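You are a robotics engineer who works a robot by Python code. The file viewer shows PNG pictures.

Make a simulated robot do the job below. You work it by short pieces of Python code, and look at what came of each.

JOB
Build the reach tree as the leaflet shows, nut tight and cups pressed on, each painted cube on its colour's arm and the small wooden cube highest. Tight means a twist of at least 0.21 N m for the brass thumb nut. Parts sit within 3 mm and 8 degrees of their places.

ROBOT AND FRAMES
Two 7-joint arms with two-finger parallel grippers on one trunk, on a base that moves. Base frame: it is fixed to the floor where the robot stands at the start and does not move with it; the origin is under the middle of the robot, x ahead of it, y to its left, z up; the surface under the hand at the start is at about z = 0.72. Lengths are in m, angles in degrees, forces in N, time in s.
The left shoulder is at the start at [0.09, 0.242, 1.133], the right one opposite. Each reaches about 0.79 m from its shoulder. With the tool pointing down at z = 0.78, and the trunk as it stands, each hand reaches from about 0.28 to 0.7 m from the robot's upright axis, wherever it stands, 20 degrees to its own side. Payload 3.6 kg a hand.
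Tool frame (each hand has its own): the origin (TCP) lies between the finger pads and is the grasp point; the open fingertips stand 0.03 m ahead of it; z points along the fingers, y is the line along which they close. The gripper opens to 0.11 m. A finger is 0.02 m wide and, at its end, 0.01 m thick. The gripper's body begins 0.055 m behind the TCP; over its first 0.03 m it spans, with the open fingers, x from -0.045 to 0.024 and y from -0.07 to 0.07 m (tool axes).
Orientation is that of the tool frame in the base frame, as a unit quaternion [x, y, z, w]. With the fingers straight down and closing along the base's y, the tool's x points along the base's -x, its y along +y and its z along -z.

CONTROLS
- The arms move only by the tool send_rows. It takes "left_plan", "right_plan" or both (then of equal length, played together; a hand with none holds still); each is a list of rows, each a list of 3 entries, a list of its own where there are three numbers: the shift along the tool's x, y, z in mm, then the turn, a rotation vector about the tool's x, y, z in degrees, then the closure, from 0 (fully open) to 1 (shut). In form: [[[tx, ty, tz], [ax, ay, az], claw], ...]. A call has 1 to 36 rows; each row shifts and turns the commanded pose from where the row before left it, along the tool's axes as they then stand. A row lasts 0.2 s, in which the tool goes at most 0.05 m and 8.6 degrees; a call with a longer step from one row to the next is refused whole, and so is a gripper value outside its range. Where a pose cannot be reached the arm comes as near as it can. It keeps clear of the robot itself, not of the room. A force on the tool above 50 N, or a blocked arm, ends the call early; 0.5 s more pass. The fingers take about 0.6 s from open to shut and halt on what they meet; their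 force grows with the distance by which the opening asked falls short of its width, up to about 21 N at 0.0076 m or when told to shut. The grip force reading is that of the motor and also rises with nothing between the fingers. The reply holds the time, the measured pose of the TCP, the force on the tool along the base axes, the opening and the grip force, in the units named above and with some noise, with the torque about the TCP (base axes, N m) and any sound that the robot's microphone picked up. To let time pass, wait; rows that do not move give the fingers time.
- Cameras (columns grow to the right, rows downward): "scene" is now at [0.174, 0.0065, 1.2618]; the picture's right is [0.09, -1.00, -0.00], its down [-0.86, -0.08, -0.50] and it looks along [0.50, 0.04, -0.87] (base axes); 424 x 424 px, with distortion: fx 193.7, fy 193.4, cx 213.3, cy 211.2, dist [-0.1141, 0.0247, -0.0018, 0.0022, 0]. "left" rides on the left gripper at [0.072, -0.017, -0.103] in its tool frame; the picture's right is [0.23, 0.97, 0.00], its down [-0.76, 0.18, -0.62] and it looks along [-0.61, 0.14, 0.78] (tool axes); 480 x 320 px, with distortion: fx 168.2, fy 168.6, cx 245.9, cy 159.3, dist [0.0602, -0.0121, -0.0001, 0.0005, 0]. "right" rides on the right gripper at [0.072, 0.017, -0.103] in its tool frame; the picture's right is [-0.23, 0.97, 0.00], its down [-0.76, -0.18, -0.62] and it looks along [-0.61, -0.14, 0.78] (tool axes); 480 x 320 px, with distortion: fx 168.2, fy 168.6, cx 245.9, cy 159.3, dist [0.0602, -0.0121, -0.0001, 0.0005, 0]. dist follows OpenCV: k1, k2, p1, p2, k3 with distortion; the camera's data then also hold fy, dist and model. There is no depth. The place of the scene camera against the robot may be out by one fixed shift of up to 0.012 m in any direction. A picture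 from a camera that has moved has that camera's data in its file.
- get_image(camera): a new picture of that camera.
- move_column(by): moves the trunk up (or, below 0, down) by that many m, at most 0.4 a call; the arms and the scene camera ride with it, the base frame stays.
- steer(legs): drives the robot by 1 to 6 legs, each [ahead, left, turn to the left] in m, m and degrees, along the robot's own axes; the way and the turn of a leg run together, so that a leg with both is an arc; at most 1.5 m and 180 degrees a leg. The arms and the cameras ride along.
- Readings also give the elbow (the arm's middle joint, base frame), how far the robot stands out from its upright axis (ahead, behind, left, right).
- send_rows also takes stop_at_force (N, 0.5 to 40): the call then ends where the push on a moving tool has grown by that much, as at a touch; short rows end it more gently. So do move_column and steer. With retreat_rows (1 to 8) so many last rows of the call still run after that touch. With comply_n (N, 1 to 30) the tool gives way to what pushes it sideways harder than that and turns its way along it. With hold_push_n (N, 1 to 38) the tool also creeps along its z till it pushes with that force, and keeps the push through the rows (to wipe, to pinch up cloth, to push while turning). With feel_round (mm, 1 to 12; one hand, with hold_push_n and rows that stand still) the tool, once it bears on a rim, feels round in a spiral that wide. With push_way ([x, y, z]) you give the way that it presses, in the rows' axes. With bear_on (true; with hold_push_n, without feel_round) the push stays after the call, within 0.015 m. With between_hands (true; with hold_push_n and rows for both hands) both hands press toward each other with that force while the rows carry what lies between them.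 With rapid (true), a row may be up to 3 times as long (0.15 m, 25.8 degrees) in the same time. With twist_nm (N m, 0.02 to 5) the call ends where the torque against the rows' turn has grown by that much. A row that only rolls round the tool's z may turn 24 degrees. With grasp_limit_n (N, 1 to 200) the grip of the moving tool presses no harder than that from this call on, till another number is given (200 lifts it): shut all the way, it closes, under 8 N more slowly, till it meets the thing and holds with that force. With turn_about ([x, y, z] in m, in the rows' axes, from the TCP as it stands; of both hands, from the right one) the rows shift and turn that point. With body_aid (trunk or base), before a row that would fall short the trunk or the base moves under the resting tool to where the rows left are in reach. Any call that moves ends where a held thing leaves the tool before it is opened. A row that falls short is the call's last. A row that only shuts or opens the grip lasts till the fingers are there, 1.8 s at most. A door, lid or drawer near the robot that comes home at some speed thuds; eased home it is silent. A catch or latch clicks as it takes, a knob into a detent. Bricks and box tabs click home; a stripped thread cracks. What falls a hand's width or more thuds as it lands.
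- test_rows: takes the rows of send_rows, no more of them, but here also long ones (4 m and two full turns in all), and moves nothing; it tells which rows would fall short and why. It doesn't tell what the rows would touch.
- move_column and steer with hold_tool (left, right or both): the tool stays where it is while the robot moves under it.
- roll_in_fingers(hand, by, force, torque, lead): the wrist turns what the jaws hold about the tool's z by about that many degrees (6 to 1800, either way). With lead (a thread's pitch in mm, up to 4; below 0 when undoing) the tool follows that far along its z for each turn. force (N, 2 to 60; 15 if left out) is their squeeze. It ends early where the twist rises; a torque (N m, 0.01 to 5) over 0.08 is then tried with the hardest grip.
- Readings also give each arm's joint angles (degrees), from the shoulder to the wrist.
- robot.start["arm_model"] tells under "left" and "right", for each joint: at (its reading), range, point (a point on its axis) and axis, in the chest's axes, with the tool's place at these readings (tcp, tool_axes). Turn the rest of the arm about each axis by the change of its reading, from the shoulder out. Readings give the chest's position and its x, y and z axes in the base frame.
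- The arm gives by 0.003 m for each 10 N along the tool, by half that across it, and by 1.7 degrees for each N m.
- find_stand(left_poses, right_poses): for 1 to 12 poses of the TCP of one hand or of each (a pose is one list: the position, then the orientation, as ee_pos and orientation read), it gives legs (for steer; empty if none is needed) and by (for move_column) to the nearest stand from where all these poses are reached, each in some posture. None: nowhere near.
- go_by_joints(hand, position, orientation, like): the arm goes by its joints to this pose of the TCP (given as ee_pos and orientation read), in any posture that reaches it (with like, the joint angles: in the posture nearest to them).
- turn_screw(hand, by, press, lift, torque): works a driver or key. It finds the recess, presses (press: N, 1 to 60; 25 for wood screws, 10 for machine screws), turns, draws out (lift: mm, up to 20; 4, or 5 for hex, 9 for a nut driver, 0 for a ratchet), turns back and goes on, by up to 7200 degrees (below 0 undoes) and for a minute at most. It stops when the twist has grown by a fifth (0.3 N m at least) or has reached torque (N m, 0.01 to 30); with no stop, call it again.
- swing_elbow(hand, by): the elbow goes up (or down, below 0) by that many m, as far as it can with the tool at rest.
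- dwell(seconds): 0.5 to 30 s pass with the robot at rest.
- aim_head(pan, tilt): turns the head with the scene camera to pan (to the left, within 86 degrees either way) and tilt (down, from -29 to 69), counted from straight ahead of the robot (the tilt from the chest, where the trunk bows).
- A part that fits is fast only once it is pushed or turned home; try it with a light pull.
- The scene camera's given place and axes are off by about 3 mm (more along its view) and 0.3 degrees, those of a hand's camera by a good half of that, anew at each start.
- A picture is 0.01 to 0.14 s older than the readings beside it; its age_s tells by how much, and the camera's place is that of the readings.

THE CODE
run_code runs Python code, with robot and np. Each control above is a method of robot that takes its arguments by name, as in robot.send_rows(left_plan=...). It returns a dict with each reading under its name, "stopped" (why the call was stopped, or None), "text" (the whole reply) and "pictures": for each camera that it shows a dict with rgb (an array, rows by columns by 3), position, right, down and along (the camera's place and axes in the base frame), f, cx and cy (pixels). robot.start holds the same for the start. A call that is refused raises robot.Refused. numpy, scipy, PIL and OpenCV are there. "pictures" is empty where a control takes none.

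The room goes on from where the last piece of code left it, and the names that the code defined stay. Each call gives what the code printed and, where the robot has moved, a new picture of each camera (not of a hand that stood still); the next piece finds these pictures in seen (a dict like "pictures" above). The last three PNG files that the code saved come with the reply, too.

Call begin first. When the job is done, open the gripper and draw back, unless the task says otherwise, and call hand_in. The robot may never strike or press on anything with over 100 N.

Request:
begin()

```text
The code runs in /workdir/runs/start0.
t: 0.0
left_ee_pos: [0.5616, 0.1697, 1.0049]
left_orientation: [0.0, 1.0, 0.001, -0.001]
left_wrist_force: [-0.5, 0.1, 0.1]
left_ft_torque: [0.0, 0.0, -0.04]
left_gripper_width: 0.11
left_finger_force: 0.0
left_joint angles: [103.7, 31.9, -82.0, 85.4, 134.2, -123.4, 96.7]
left_elbow: [0.3688, 0.3805, 1.1464]
right_ee_pos: [0.4017, -0.2318, 0.9858]
right_orientation: [0.0, 1.0, 0.001, 0.0]
right_wrist_force: [-0.1, 0.2, 0.1]
right_ft_torque: [0.0, -0.03, -0.01]
right_gripper_width: 0.1101
right_finger_force: 0.0
right_joint angles: [99.9, 58.1, -79.3, 128.8, -126.1, 121.0, -150.5]
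right_elbow: [0.2777, -0.4886, 1.1341]
trunk travel left (down, up): [-0.25, 0.513]
robot x, y, heading: [-0.0, -0.0009, 0.1]
stands out: [0.616, 0.271, 0.452, 0.557]
chest position: [0.071, -0.0012, 1.1362]
chest axes: [[0.9805, 0.0, -0.1965], [0.0, 1.0, 0.0], [0.1965, 0.0, 0.9805]]
head pan, tilt: [5.2, 60.1]
at 0 s; pictures: scene, right, left
```

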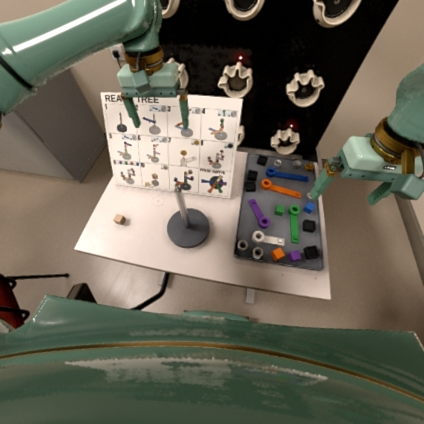

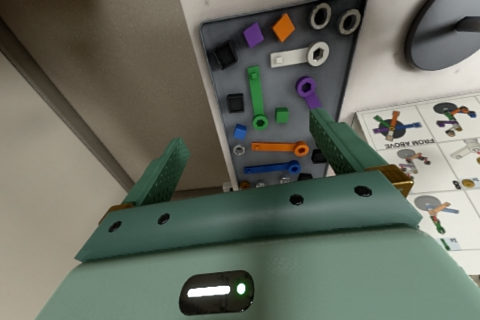

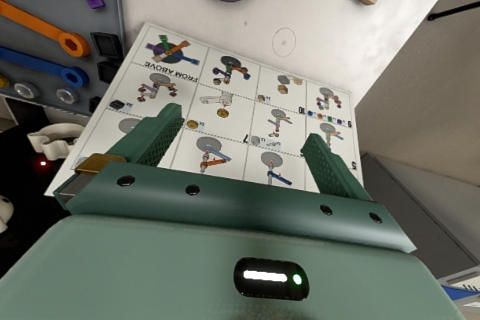

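```python
import numpy as np, cv2, os
from PIL import Image
from scipy.spatial.transform import Rotation as Rot
print(robot.start.keys())
for k,v in robot.start['pictures'].items():
    print(k,{a:(b if a!='rgb' else b.shape) for a,b in v.items()})
print(robot.start['arm_model'])
def save(img,name,scale=1,crop=None):
    if isinstance(img,dict): img=img['rgb']
    if crop is not None:
        x0,y0,x1,y1=crop; img=img[y0:y1,x0:x1]
    img=cv2.resize(img,None,fx=scale,fy=scale,interpolation=cv2.INTER_CUBIC)
    Image.fromarray(img).save(name)
P=robot.start['pictures']
save(P['scene'],'a.png',5,(70,80,340,310))
save(P['left'],'b.png',3)
save(P['right'],'c.png',3)
print(os.listdir('.'))
```

```text
dict_keys(['stopped', 'text', 't', 'left_ee_pos', 'left_orientation', 'left_wrist_force', 'left_ft_torque', 'left_gripper_width', 'left_finger_force', 'left_joint angles', 'left_elbow', 'right_ee_pos', 'right_orientation', 'right_wrist_force', 'right_ft_torque', 'right_gripper_width', 'right_finger_force', 'right_joint angles', 'right_elbow', 'trunk travel left (down, up)', 'robot x, y, heading', 'stands out', 'chest position', 'chest axes', 'head pan, tilt', 'pictures', 'arm_model'])
scene {'position': array([0.174 , 0.0065, 1.2618]), 'right': array([ 9.010e-02, -9.959e-01, -1.000e-04]), 'down': array([-0.8635, -0.0781, -0.4982]), 'along': array([ 0.4962,  0.045 , -0.8671]), 'f': 193.7, 'cx': 213.3, 'cy': 211.2, 'fy': 193.4, 'dist': array([-0.1141,  0.0247, -0.0018,  0.0022,  0.    ]), 'model': 'radial', 'age_s': 0.027, 'rgb': (424, 424, 3)}
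right {'position': array([ 0.3291, -0.2148,  1.0884]), 'right': array([ 2.279e-01,  9.737e-01, -1.000e-04]), 'down': array([ 0.762 , -0.1783,  0.6226]), 'along': array([ 0.6062, -0.1419, -0.7826]), 'f': 168.2, 'cx': 245.9, 'cy': 159.3, 'fy': 168.6, 'dist': array([ 0.0602, -0.0121, -0.0001,  0.0005,  0.    ]), 'model': 'radial', 'age_s': 0.036, 'rgb': (320, 480, 3)}
left {'position': array([0.4895, 0.1538, 1.1089]), 'right': array([-0.2281,  0.9737, -0.0014]), 'down': array([0.7619, 0.1794, 0.6224]), 'along': array([ 0.6063,  0.1409, -0.7827]), 'f': 168.2, 'cx': 245.9, 'cy': 159.3, 'fy': 168.6, 'dist': array([ 0.0602, -0.0121, -0.0001,  0.0005,  0.    ]), 'model': 'radial', 'age_s': 0.041, 'rgb': (320, 480, 3)}
{'left': {'at': [103.66, 31.9, -82.01, 85.38, 134.16, -123.39, 96.66], 'range': [[-66.0, 170.0], [-23.0, 147.0], [-147.0, 147.0], [2.0, 144.0], [-164.0, 164.0], [-164.0, 164.0], [-172.0, 172.0]], 'point': [[0.0193, 0.1737, 0.0002], [0.0193, 0.2418, 0.0002], [0.0965, 0.2912, 0.019], [0.2905, 0.3821, 0.0704], [0.3631, 0.3261, 0.1009], [0.469, 0.1704, 0.1546], [0.4798, 0.1703, 0.1007]], 'axis': [[0.0, -1.0, 0.0], [-0.2367, 0.0, 0.9716], [-0.8249, -0.5284, -0.2009], [0.3058, -0.118, -0.9448], [-0.5404, 0.7954, -0.2743], [-0.9417, 0.0998, 0.3212], [-0.1967, 0.0002, 0.9805]], 'slides': [False, False, False, False, False, False, False], 'tcp': [0.5063, 0.1703, -0.0317], 'tool_axes': [[-0.9805, -0.0008, -0.1966], [-0.0007, 1.0, -0.0004], [0.1967, -0.0002, -0.9805]]}, 'right': {'at': [99.87, 58.06, -79.31, 128.78, -126.14, 121.04, -150.48], 'range': [[-66.0, 170.0], [-23.0, 147.0], [-147.0, 147.0], [2.0, 144.0], [-164.0, 164.0], [-164.0, 164.0], [-172.0, 172.0]], 'point': [[0.0193, -0.1736, 0.0002], [0.0193, -0.2417, 0.0002], [0.068, -0.3211, 0.0087], [0.2049, -0.4913, 0.0381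], [0.2578, -0.4147, 0.0643], [0.3144, -0.2313, 0.1029], [0.3252, -0.2313, 0.0489]], 'axis': [[0.0, -1.0, 0.0], [0.1719, 0.0, -0.9851], [0.5212, -0.8486, 0.091], [-0.324, -0.098, 0.941], [0.2891, 0.9368, 0.1971], [-0.32, 0.7535, -0.5743], [0.1966, 0.0, -0.9805]], 'slides': [False, False, False, False, False, False, False], 'tcp': [0.3518, -0.2313, -0.0834], 'tool_axes': [[-0.9805, 0.0, -0.1966], [0.0, 1.0, -0.0001], [0.1966, 0.0, -0.9805]]}}
['now.json', '.link', '.new', 'a.png', '.mark', 'c.png', '.shown', 'printed.txt', 'pics', 'b.png']
at 0 s; pictures: a.png, b.png, c.png
```

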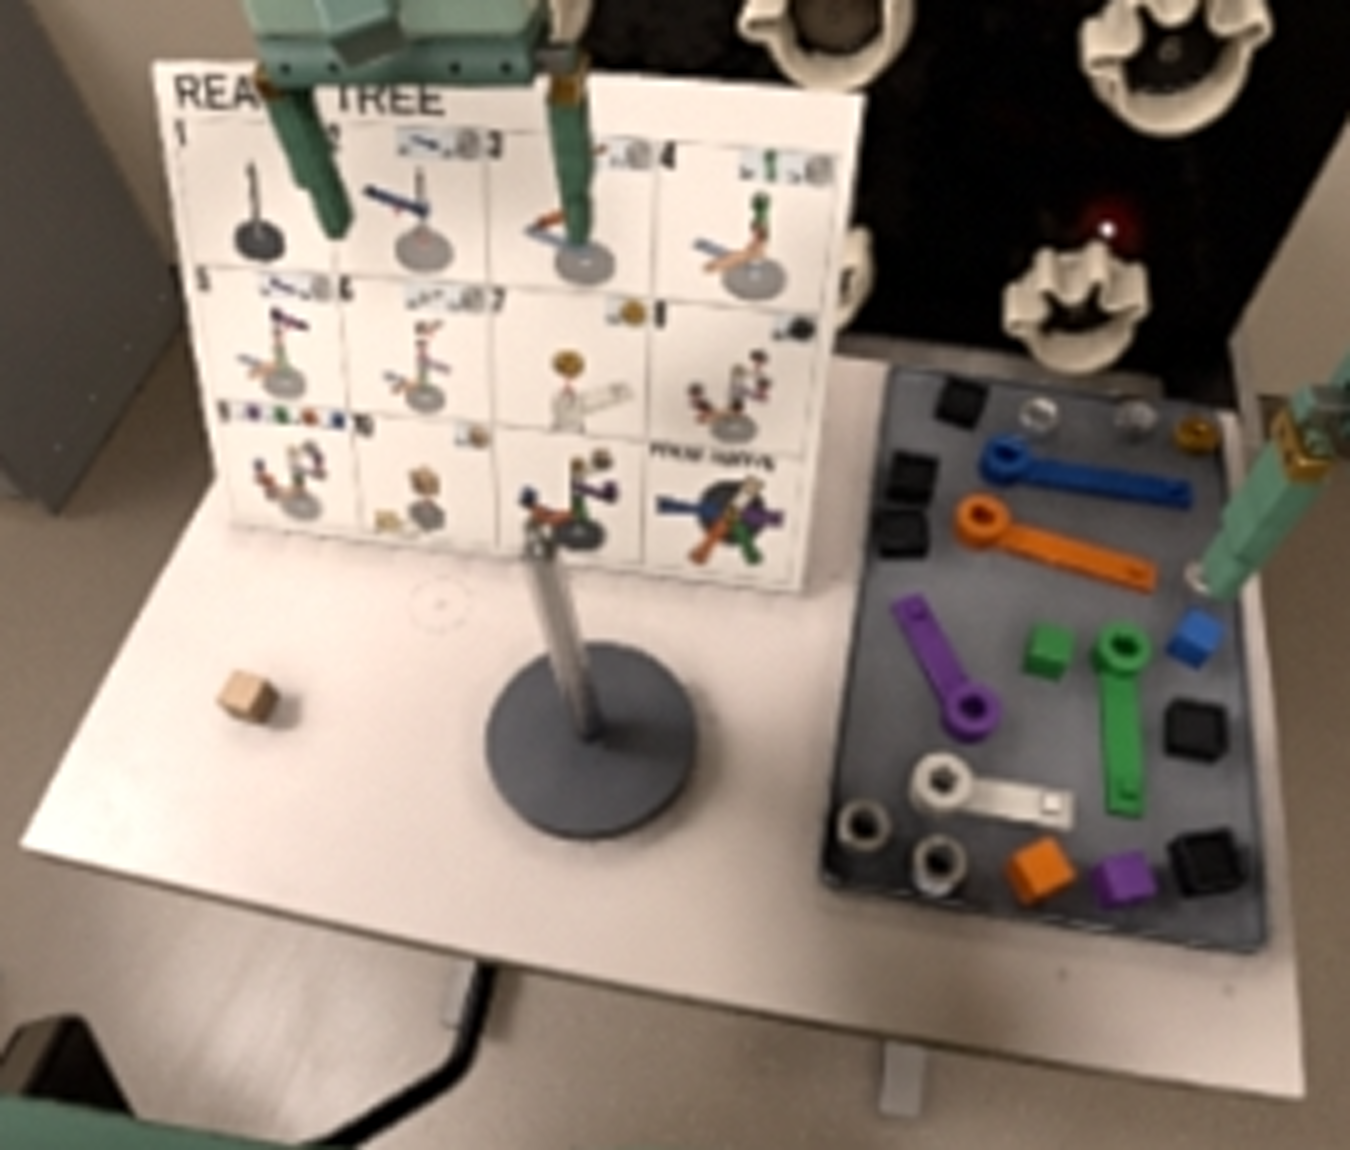

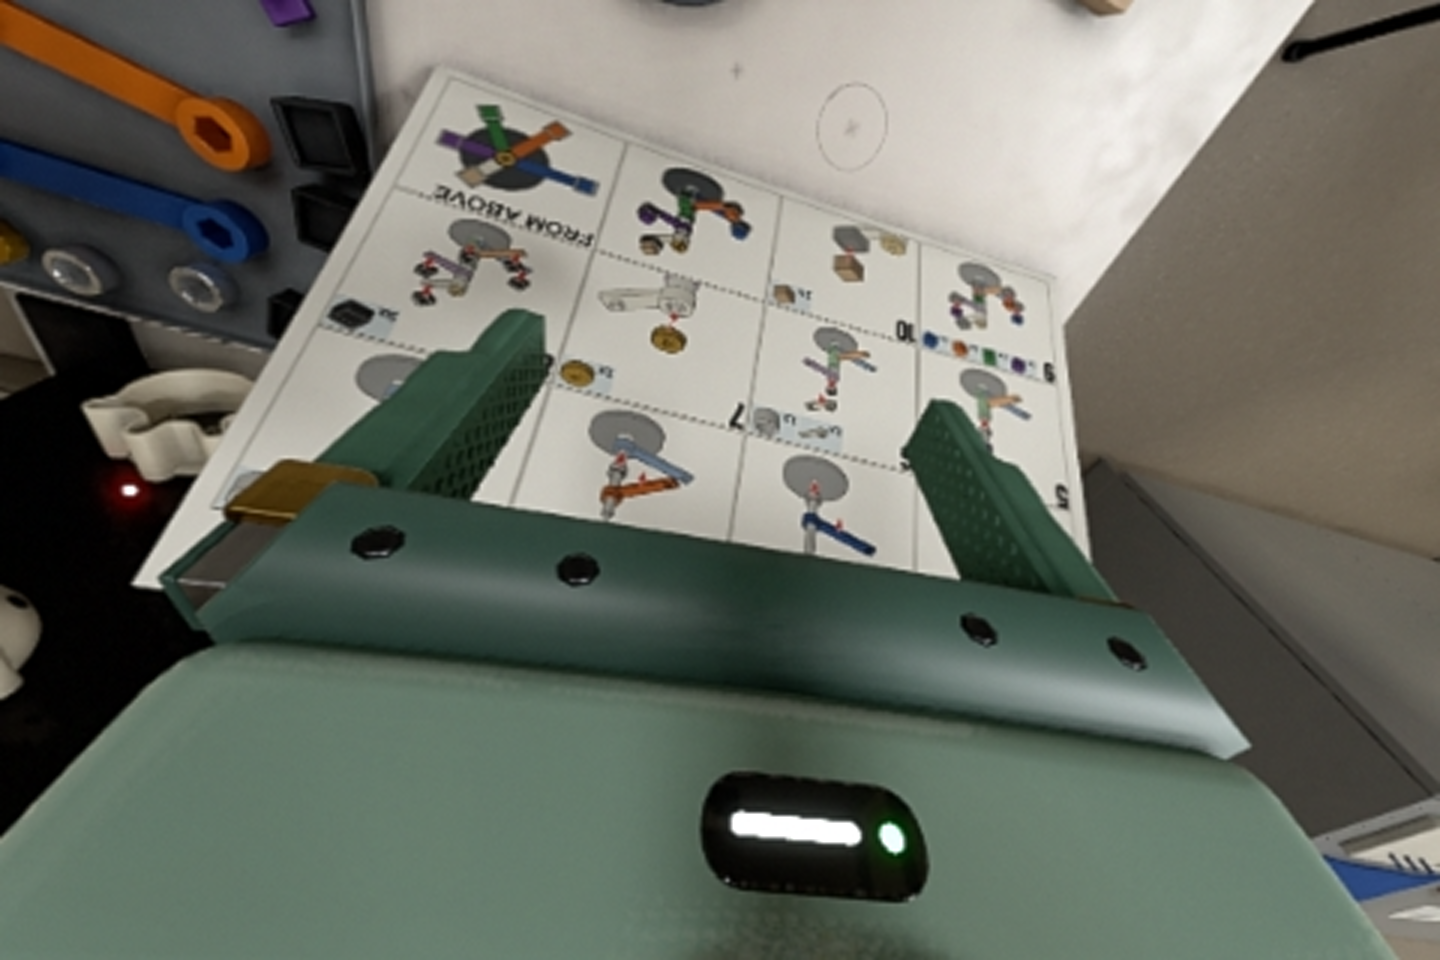

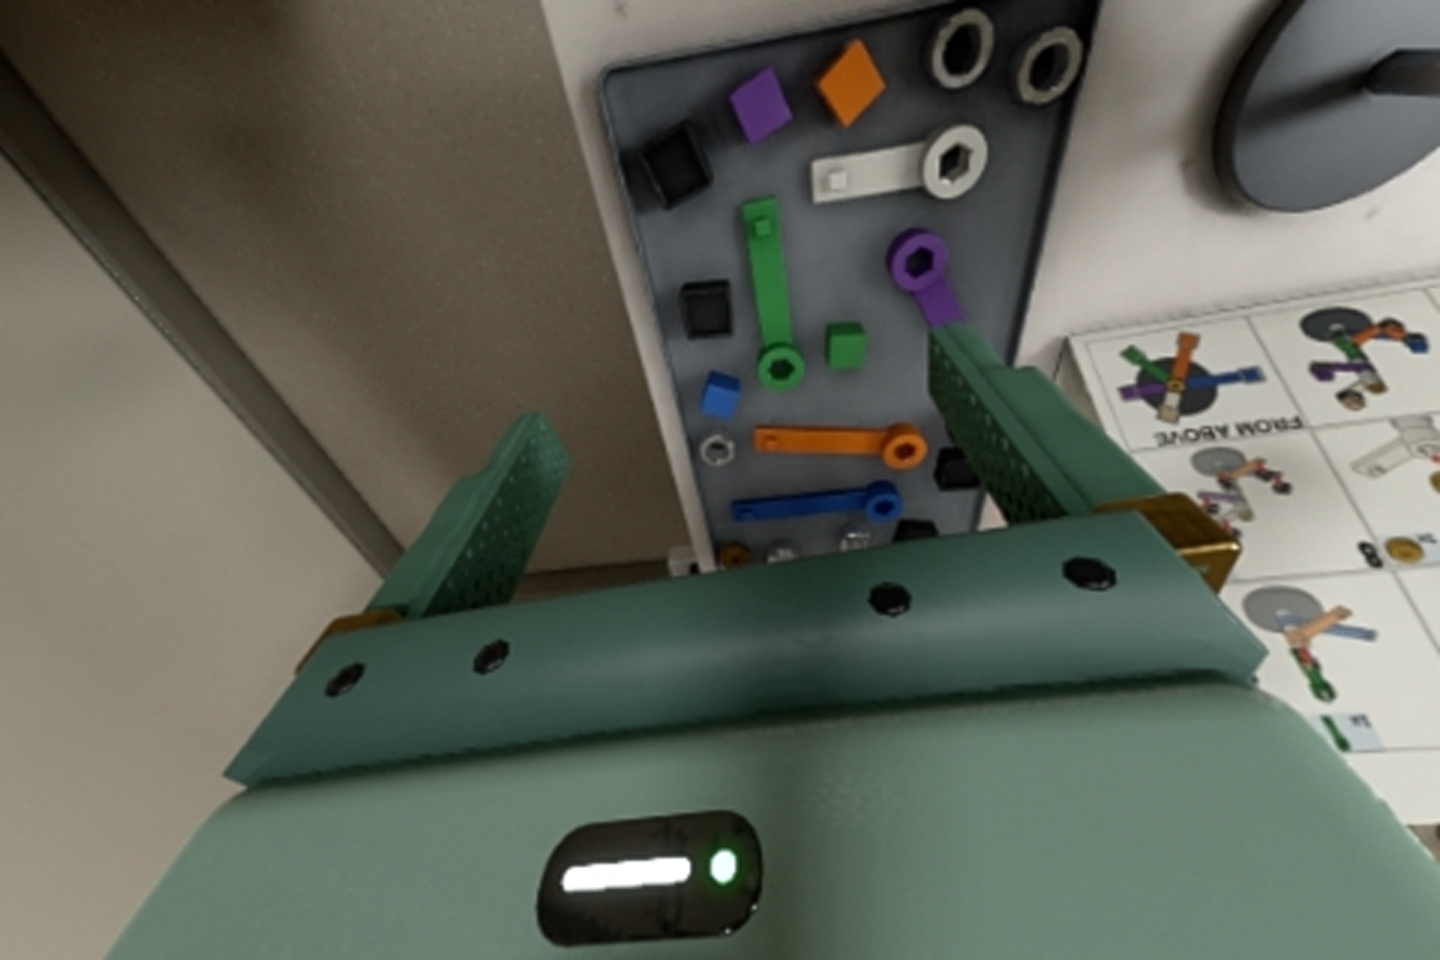

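```python
import time, json
def Kof(p): return np.array([[p['f'],0,p['cx']],[0,p['fy'],p['cy']],[0,0,1.]])
def Rof(p):
    M=np.stack([p['right'],p['down'],p['along']],1).astype(float)
    U,_,Vt=np.linalg.svd(M); return U@Vt
def proj(p,X):
    X=np.atleast_2d(np.array(X,float)); Xc=(X-p['position'])@Rof(p)
    x=Xc[:,0]/Xc[:,2]; y=Xc[:,1]/Xc[:,2]; k1,k2,p1,p2,k3=p['dist']
    r2=x*x+y*y; rad=1+k1*r2+k2*r2**2+k3*r2**3
    xd=x*rad+2*p1*x*y+p2*(r2+2*x*x); yd=y*rad+p1*(r2+2*y*y)+2*p2*x*y
    return np.stack([p['f']*xd+p['cx'],p['fy']*yd+p['cy']],1)
def ray(p,uv):
    uv=np.array(uv,float).reshape(-1,1,2)
    n=cv2.undistortPointsIter(uv,Kof(p),np.array(p['dist'],float),None,None,(cv2.TERM_CRITERIA_COUNT|cv2.TERM_CRITERIA_EPS,100,1e-10)).reshape(-1,2)
    d=np.c_[n,np.ones(len(n))]@Rof(p).T
    return d/np.linalg.norm(d,axis=1,keepdims=True)
def onz(p,uv,z):
    d=ray(p,uv); t=(z-p['position'][2])/d[:,2]
    return p['position']+d*t[:,None]
def tri(obs):
    A=np.zeros((3,3)); b=np.zeros(3)
    for p,uv in obs:
        d=ray(p,uv)[0]; M=np.eye(3)-np.outer(d,d); A+=M; b+=M@p['position']
    X=np.linalg.solve(A,b)
    return X,[np.round(proj(p,X)[0]-uv,1).tolist() for p,uv in obs]
np.set_printoptions(precision=4,suppress=True,linewidth=160)
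S=P['scene'];L=P['left'];Rr=P['right']
def s5(u,v): return ((u+.5)/5-.5+70,(v+.5)/5-.5+80)
def h3(u,v): return ((u+.5)/3-.5,(v+.5)/3-.5)
print('leaf BR',tri([(S,s5(803,592)),(L,h3(440,65)),(Rr,h3(1068,338))]))
print('leaf TR',tri([(S,s5(865,95)),(L,h3(132,583))]))
print('leaf BL',tri([(S,s5(228,528)),(L,h3(1057,277))]))
print('mark',tri([(S,s5(440,603)),(L,h3(852,127))]))
print('orange hub',tri([(S,s5(982,517)),(L,h3(212,133)),(Rr,h3(906,451))]))
print('blue hub',tri([(S,s5(1005,457)),(L,h3(215,231)),(Rr,h3(884,505))]))
print('white hub',tri([(S,s5(940,780)),(Rr,h3(955,161))]))
print('post foot',tri([(S,s5(590,730)),(Rr,h3(1380,75))]))
print(onz(S,[s5(245,700),s5(590,730),s5(22,847),s5(1305,1097)],0.72))
```

```text
leaf BR (array([ 0.534 , -0.0151,  0.7269]), [[-0.6, 0.3], [-1.6, 1.4], [0.3, -0.8]])
leaf TR (array([ 0.6839, -0.0249,  0.9823]), [[0.0, -0.0], [0.1, -0.1]])
leaf BL (array([0.5525, 0.395 , 0.7319]), [[-1.1, -0.3], [-1.9, -0.4]])
mark (array([0.5032, 0.2244, 0.7295]), [[-0.8, 0.1], [-1.5, 0.2]])
orange hub (array([ 0.5956, -0.1349,  0.7451]), [[0.1, 0.0], [-0.4, 1.0], [0.3, -0.8]])
blue hub (array([ 0.6538, -0.1553,  0.7431]), [[0.2, -0.0], [-0.2, 0.7], [0.2, -0.6]])
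white hub (array([ 0.4009, -0.1028,  0.7402]), [[0.1, 0.4], [0.3, 0.7]])
post foot (array([0.416 , 0.1056, 0.7395]), [[0.0, 0.1], [0.1, 0.2]])
[[ 0.4247  0.3379  0.72  ]
 [ 0.4254  0.1094  0.72  ]
 [ 0.3103  0.4512  0.72  ]
 [ 0.2399 -0.3037  0.72  ]]
at 0 s; pictures: none, as the robot has not moved
```

```python
last=dict(robot.start)
grip={'left':0.0,'right':0.0}
def upd(r):
    for k,v in r.items():
        if k not in('pictures',): last[k]=v
    return r
def pose(h): return np.array(last[h+'_ee_pos'],float),Rot.from_quat(last[h+'_orientation'])
DOWN=Rot.from_matrix(np.array([[-1,0,0],[0,1,0],[0,0,-1.]]))
def ori(yaw=0,pitch=0,roll=0):
    # yaw about base z, pitch>0: fingers lean forward (base +x at yaw 0), roll about base x at yaw 0
    return Rot.from_euler('z',yaw,degrees=True)*Rot.from_euler('y',-pitch,degrees=True)*Rot.from_euler('x',roll,degrees=True)*DOWN
def mkrows(p0,R0,p1,R1,g,step=0.04,ang=8.0,n=None):
    p1=np.array(p1,float); rv=(R0.inv()*R1).as_rotvec()
    if n is None: n=max(1,int(np.ceil(np.linalg.norm(p1-p0)/step)),int(np.ceil(np.degrees(np.linalg.norm(rv))/ang)))
    rows=[]
    for i in range(n):
        Ri=R0*Rot.from_rotvec(rv*i/n)
        rows.append([(Ri.inv().apply((p1-p0)/n)*1000).tolist(),np.degrees(rv/n).tolist(),float(g)])
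    return rows
def brief(r,h):
    p,R=pose(h)
    print(h,'t',r.get('t'),'p',p,'yaw/tilt',np.round(ypr(R),1),'F',r.get(h+'_wrist_force'),'T',r.get(h+'_ft_torque'),'w',r.get(h+'_gripper_width'),'gf',r.get(h+'_finger_force'),'stop',r.get('stopped'))
def ypr(R):
    e=(R*DOWN.inv()).as_euler('ZYX',degrees=True); return np.array([e[0],-e[1],e[2]])
def send(h,rows,quiet=False,**kw):
    r=upd(robot.send_rows(**{h+'_plan':rows},**kw))
    if not quiet or r['stopped']: brief(r,h)
    return r
def go(h,p=None,R=None,g=None,step=0.04,ang=8.0,quiet=False,**kw):
    p0,R0=pose(h)
    if p is None:p=p0
    if R is None:R=R0
    if g is not None: grip[h]=g
    rows=mkrows(p0,R0,p,R,grip[h],step,ang)
    for i in range(0,len(rows),36):
        r=send(h,rows[i:i+36],quiet,**kw)
        if r['stopped']: break
    return r
def test(h,p,R):
    p0,R0=pose(h)
    r=robot.test_rows(**{h+'_plan':mkrows(p0,R0,p,R,grip[h])[:36]}); print(r['text']); return r
def pic(c):
    r=robot.get_image(camera=c); upd({k:v for k,v in r.items() if v is not None}); return r['pictures'][c]
test('left',[0.50,0.25,1.05],ori(0,20))
r=go('left',[0.50,0.25,1.05],ori(0,20))
print(r['text']); print(r.keys(), r['pictures'].keys())
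```

```text
every row is in reach
left t 1.1 p [0.5008 0.2491 1.0508] yaw/tilt [ 0.  20.4  0. ] F [0.4, 0.3, 0.0] T [-0.01, 0.0, -0.03] w 0.11 gf 0.1 stop None
t: 1.1
left_ee_pos: [0.5008, 0.2491, 1.0508]
left_orientation: [0.0, 0.984, 0.0, 0.177]
left_wrist_force: [0.4, 0.3, 0.0]
left_ft_torque: [-0.01, 0.0, -0.03]
left_gripper_width: 0.11
left_finger_force: 0.1
left_joint angles: [104.9, 56.4, -75.4, 118.4, 121.0, -116.4, 99.4]
left_elbow: [0.2873, 0.4842, 1.1518]
right_ee_pos: [0.4016, -0.2321, 0.986]
right_orientation: [0.0, 1.0, 0.001, 0.0]
right_wrist_force: [0.0, -0.3, 0.3]
right_ft_torque: [0.01, -0.01, 0.01]
right_gripper_width: 0.1101
right_finger_force: 0.0
right_joint angles: [99.9, 58.1, -79.3, 128.7, -126.1, 121.1, -150.5]
right_elbow: [0.2814, -0.491, 1.1317]
left joints allow a turn about the tool's z of: [300.0, -80.0]
trunk travel left (down, up): [-0.25, 0.513]
robot x, y, heading: [-0.0, -0.0009, 0.1]
stands out: [0.523, 0.271, 0.555, 0.557]
chest position: [0.071, -0.0012, 1.1362]
chest axes: [[0.9805, -0.0001, -0.1965], [0.0002, 1.0, 0.0001], [0.1965, -0.0001, 0.9805]]
head pan, tilt: [5.2, 60.1]
dict_keys(['stopped', 'text', 't', 'left_ee_pos', 'left_orientation', 'left_wrist_force', 'left_ft_torque', 'left_gripper_width', 'left_finger_force', 'left_joint angles', 'left_elbow', 'right_ee_pos', 'right_orientation', 'right_wrist_force', 'right_ft_torque', 'right_gripper_width', 'right_finger_force', 'right_joint angles', 'right_elbow', "left joints allow a turn about the tool's z of", 'trunk travel left (down, up)', 'robot x, y, heading', 'stands out', 'chest position', 'chest axes', 'head pan, tilt', 'pictures']) dict_keys([])
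at 1 s; pictures: scene, left
```

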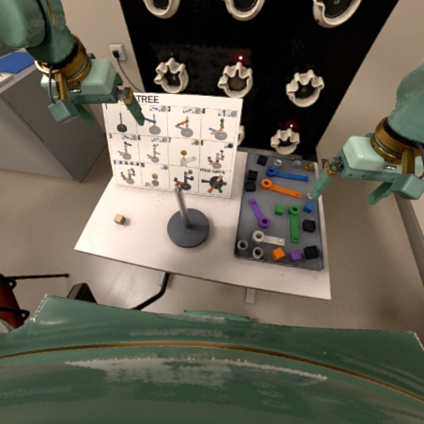

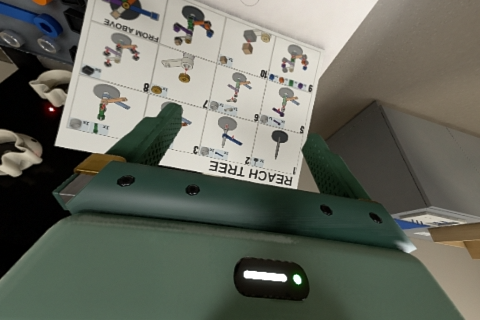

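```python
L1=pic('left'); S1=pic('scene')
BL=np.array([0.5525,0.395,0.729]); BR=np.array([0.534,-0.015,0.729]); TR=np.array([0.684,-0.022,0.982])
eu=(BR-BL)/np.linalg.norm(BR-BL); ev=TR-BR; ev-=eu*(ev@eu); LH=np.linalg.norm(ev); ev/=LH; en=np.cross(eu,ev); LW=np.linalg.norm(BR-BL)
print(eu,ev,en,LW,LH)
def warp(p,O,ax,ay,w,h,res,interp=cv2.INTER_CUBIC):
    # O: top-left corner; ax right; ay down; res m/px
    nx,ny=int(round(w/res)),int(round(h/res))
    gx,gy=np.meshgrid((np.arange(nx)+.5)*res,(np.arange(ny)+.5)*res)
    X=O+gx[...,None]*ax+gy[...,None]*ay
    Xf=X.reshape(-1,3)
    uv=proj(p,Xf); Xc=(Xf-p['position'])@Rof(p)
    bad=(Xc[:,2]<=0)|((Xc[:,0]**2+Xc[:,1]**2)>4.5*Xc[:,2]**2); uv[bad]=-100
    uv=uv.reshape(ny,nx,2).astype(np.float32)
    return cv2.remap(p['rgb'],uv[...,0],uv[...,1],interp)
def leaf(p,u0=-0.01,u1=0.42,v0=-0.01,v1=0.305,res=0.0003):
    return warp(p,BL+eu*u0+ev*v1,eu,-ev,u1-u0,v1-v0,res)
save(leaf(L1),'a.png')
save(S1,'b.png',8,(150,160,230,260))
d=ray(S1,s5(540,535))[0]
for z in (0.88,0.9,0.92,0.94,0.96): print(z,onz(S1,s5(540,535),z))
```

```text
[-0.0451 -0.999   0.    ] [ 0.5099 -0.023   0.8599] [-0.8591  0.0388  0.5104] 0.41041716582033944 0.2942073187750535
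0.88 [[0.4543 0.1203 0.88  ]]
0.9 [[0.4396 0.1144 0.9   ]]
0.92 [[0.4249 0.1084 0.92  ]]
0.94 [[0.4102 0.1024 0.94  ]]
0.96 [[0.3955 0.0965 0.96  ]]
at 1 s; pictures: a.png, b.png
```

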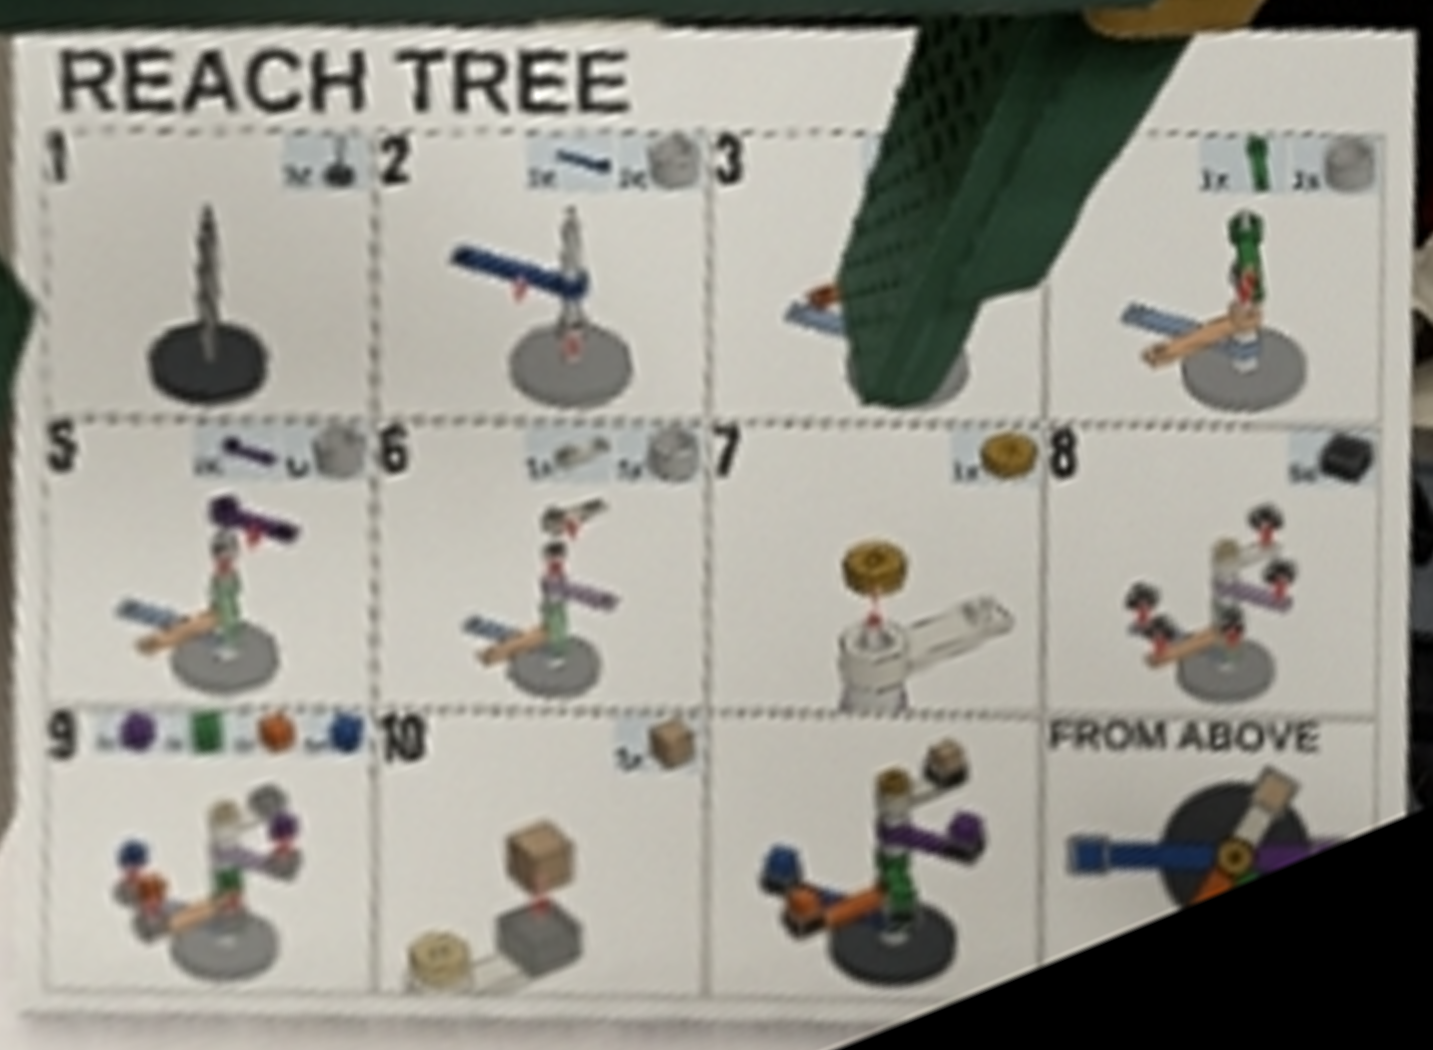

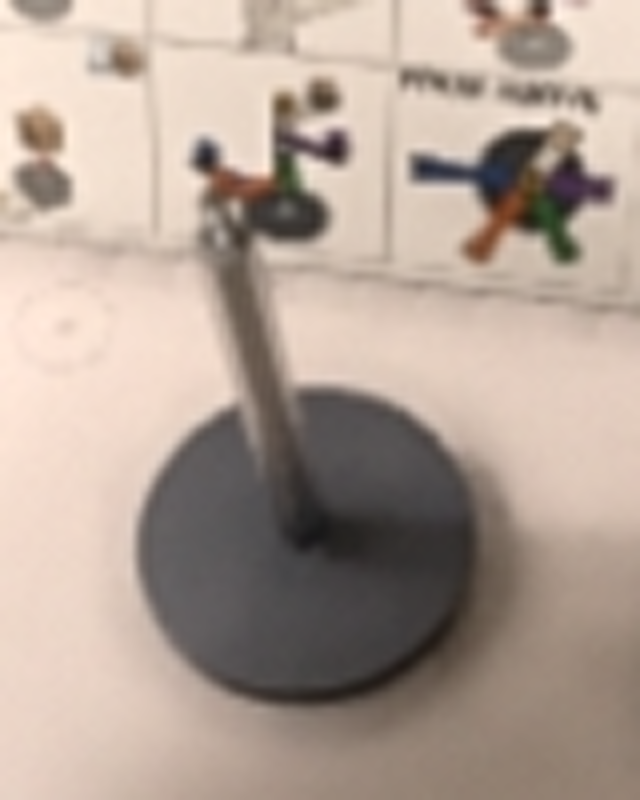

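```python
def hand_pts(h,p,R):
    pts=[]
    for y in(-0.066,0.066):
        for x in(-0.01,0.01): pts.append([x,y,0.03])
    for x in(-0.045,0.024):
        for y in(-0.07,0.07):
            pts+= [[x,y,-0.055],[x,y,-0.085]]
    for x in(-0.06,0.1):
        for y in(-0.07,0.07): pts.append([x,y,-0.11])
    return np.array(p)+R.apply(np.array(pts))
def leaf_clear(h,p,R):
    X=hand_pts(h,p,R)-BL
    u=X@eu;v=X@ev;n=X@en
    du=np.maximum(0,np.maximum(-u-0.005,u-LW-0.005)); dv=np.maximum(0,v-LH-0.005)
    return np.min(np.sign(n+1e-9+10*(du+dv))*np.sqrt(du**2+dv**2+n**2))
LV=[]
for p,R in [([0.615,0.29,0.965],ori(0,15)),([0.612,0.19,0.965],ori(0,15)),([0.608,0.09,0.965],ori(0,15))]:
    print(leaf_clear('left',p,R))
    r=go('left',p,R)
    LV.append(pic('left'))
save(leaf(LV[0],0,0.22,0.08,0.3,0.0002),'a.png')
save(leaf(LV[1],0.09,0.32,0.08,0.3,0.0002),'b.png')
save(leaf(LV[2],0.19,0.42,0.08,0.3,0.0002),'c.png')
```

```text
0.03169683306894115
left t 3.1 p [0.6149 0.2904 0.9625] yaw/tilt [-0.1 14.8  0.1] F [-0.5, 0.5, 0.4] T [0.0, 0.01, -0.01] w 0.11 gf 0.0 stop None
0.030397761070752746
left t 4.2 p [0.6132 0.1911 0.9682] yaw/tilt [ 0.  14.8 -0.1] F [-0.2, 0.6, -0.3] T [0.03, -0.02, 0.02] w 0.11 gf 0.1 stop None
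0.029957752813301847
left t 5.4 p [0.6077 0.0907 0.964 ] yaw/tilt [ 0.1 15.2 -0.1] F [-0.1, 0.4, -0.3] T [0.01, -0.02, 0.01] w 0.11 gf 0.1 stop None
at 5 s; pictures: scene, left, a.png, b.png, c.png
```

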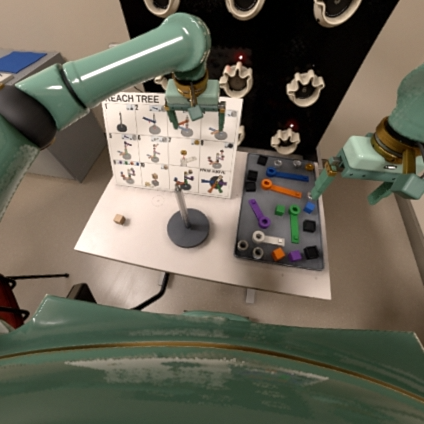

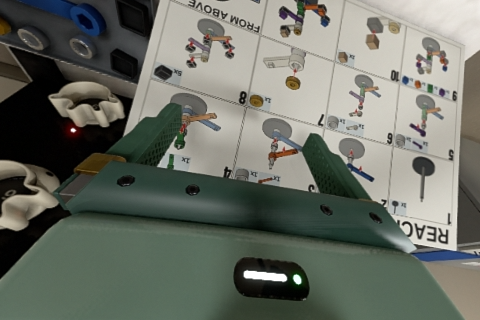

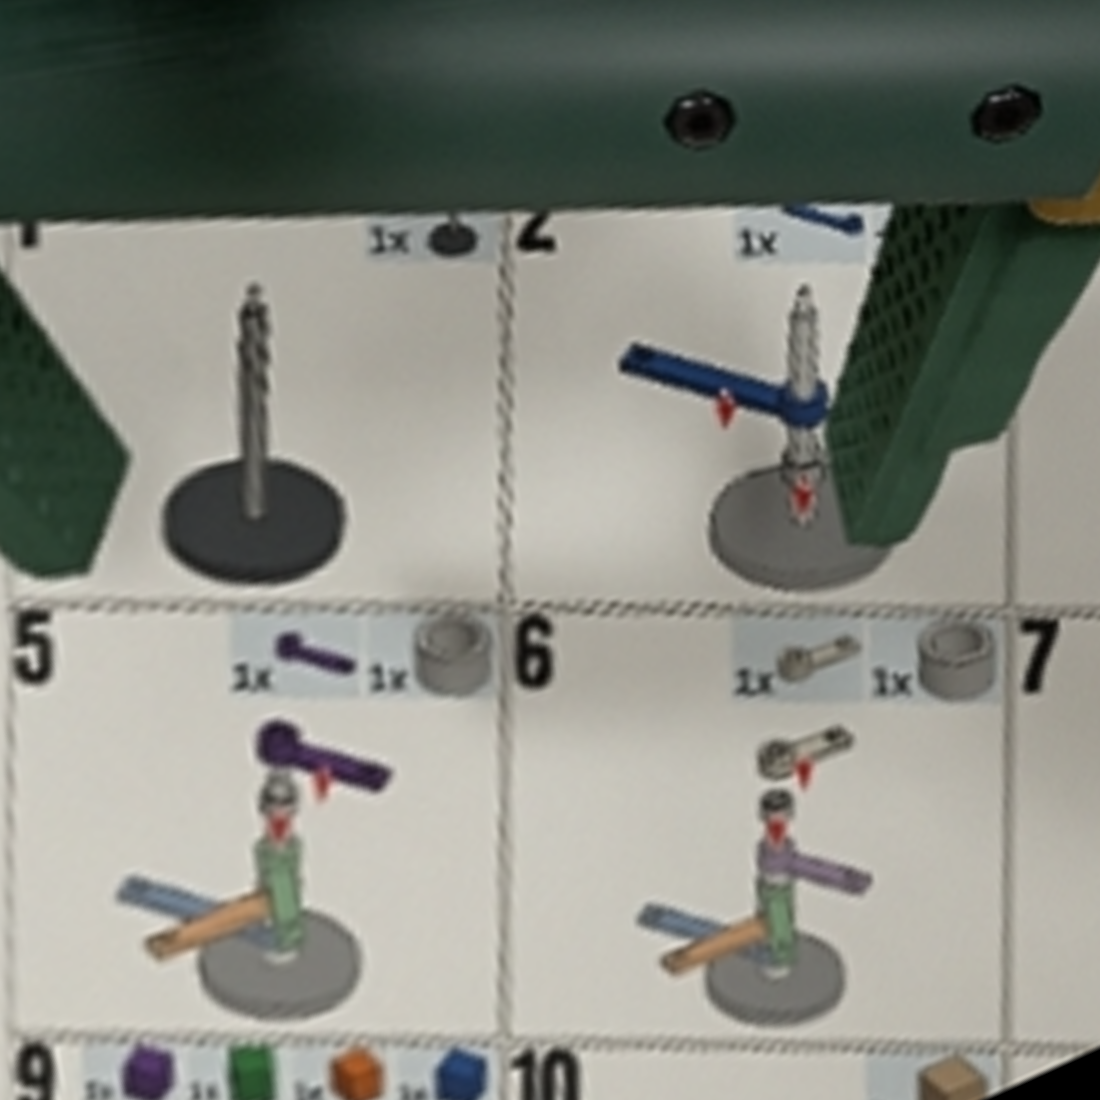

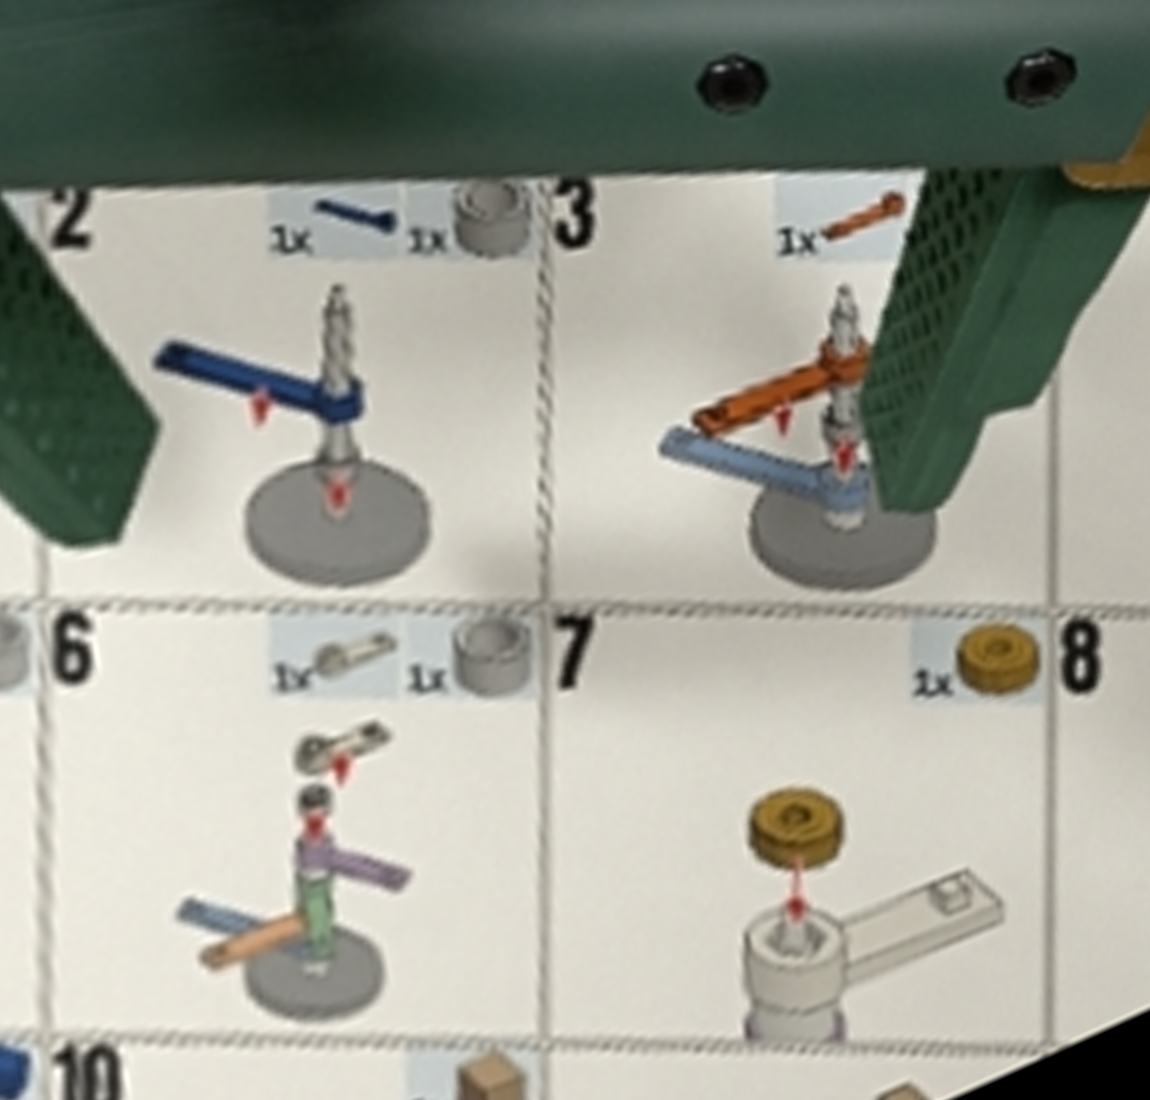

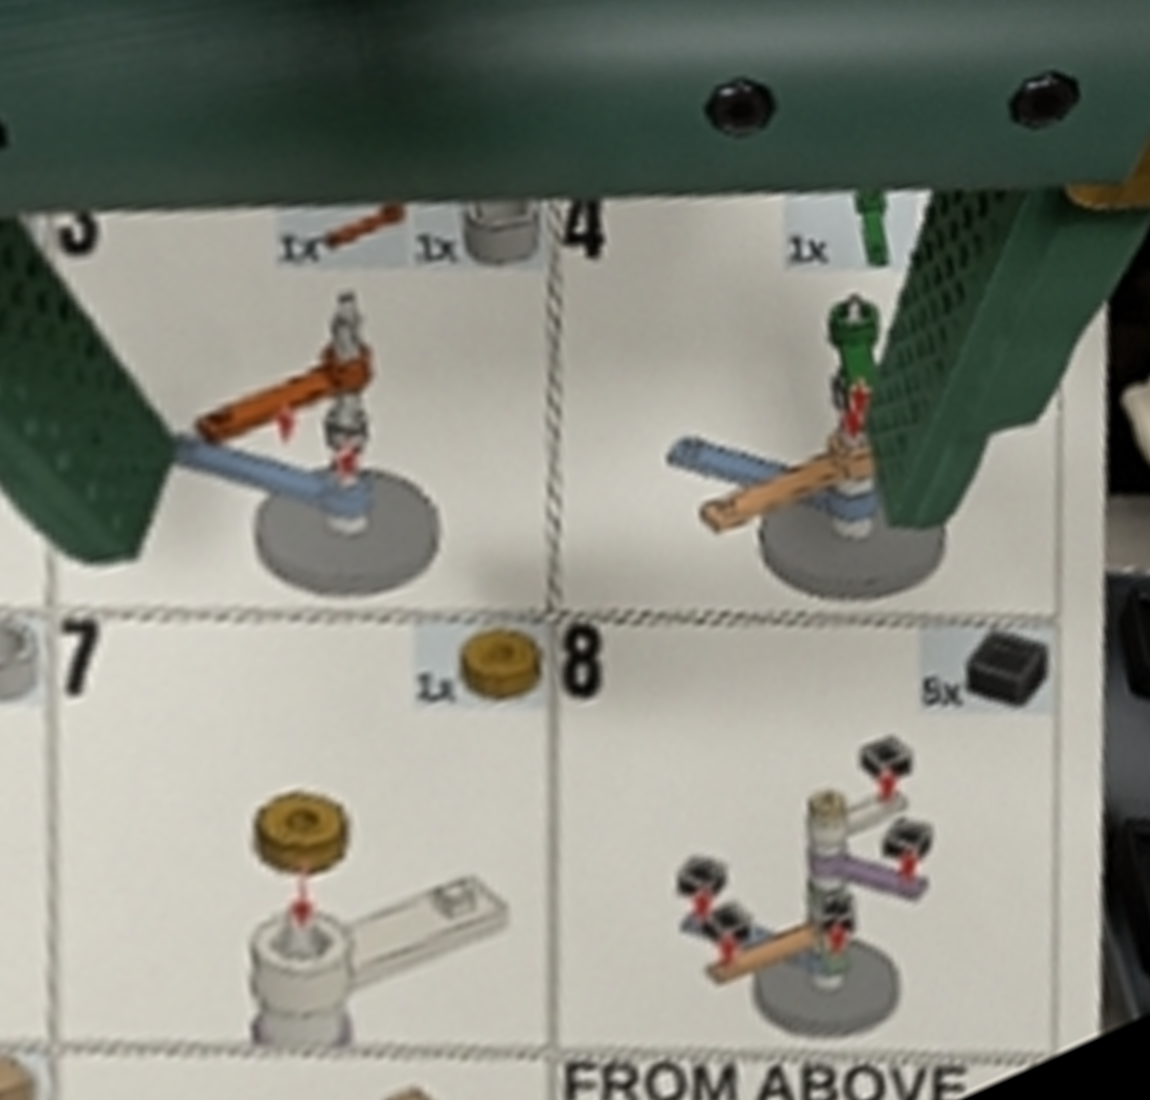

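```python
for p,R in [([0.56,0.05,0.95],ori(0,0)),([0.545,0.05,0.86],ori(0,-5))]:
    print(leaf_clear('left',p,R))
p,R=[0.56,0.05,0.95],ori(0,0)
r=go('left',p,R)
p,R=[0.555,0.05,0.885],ori(0,-5)
print(leaf_clear('left',p,R))
r=go('left',p,R)
LV.append(pic('left'))
save(leaf(LV[-1],0.19,0.42,0.0,0.19,0.00016),'a.png')
save(leaf(LV[-1],0.0,0.22,0.0,0.19,0.0002),'b.png')
```

```text
0.06652111586878034
0.03536346375624179
left t 6.3 p [0.5609 0.0493 0.9501] yaw/tilt [ 0.1 -0.2  0.2] F [0.1, -0.6, 0.0] T [-0.01, -0.02, 0.0] w 0.11 gf 0.0 stop None
0.03953279665875348
left t 7.1 p [0.5528 0.0492 0.8866] yaw/tilt [ 0.1 -5.2 -0.1] F [0.1, 0.6, 1.0] T [0.02, 0.04, 0.0] w 0.11 gf 0.0 stop None
at 7 s; pictures: scene, left, a.png, b.png
```

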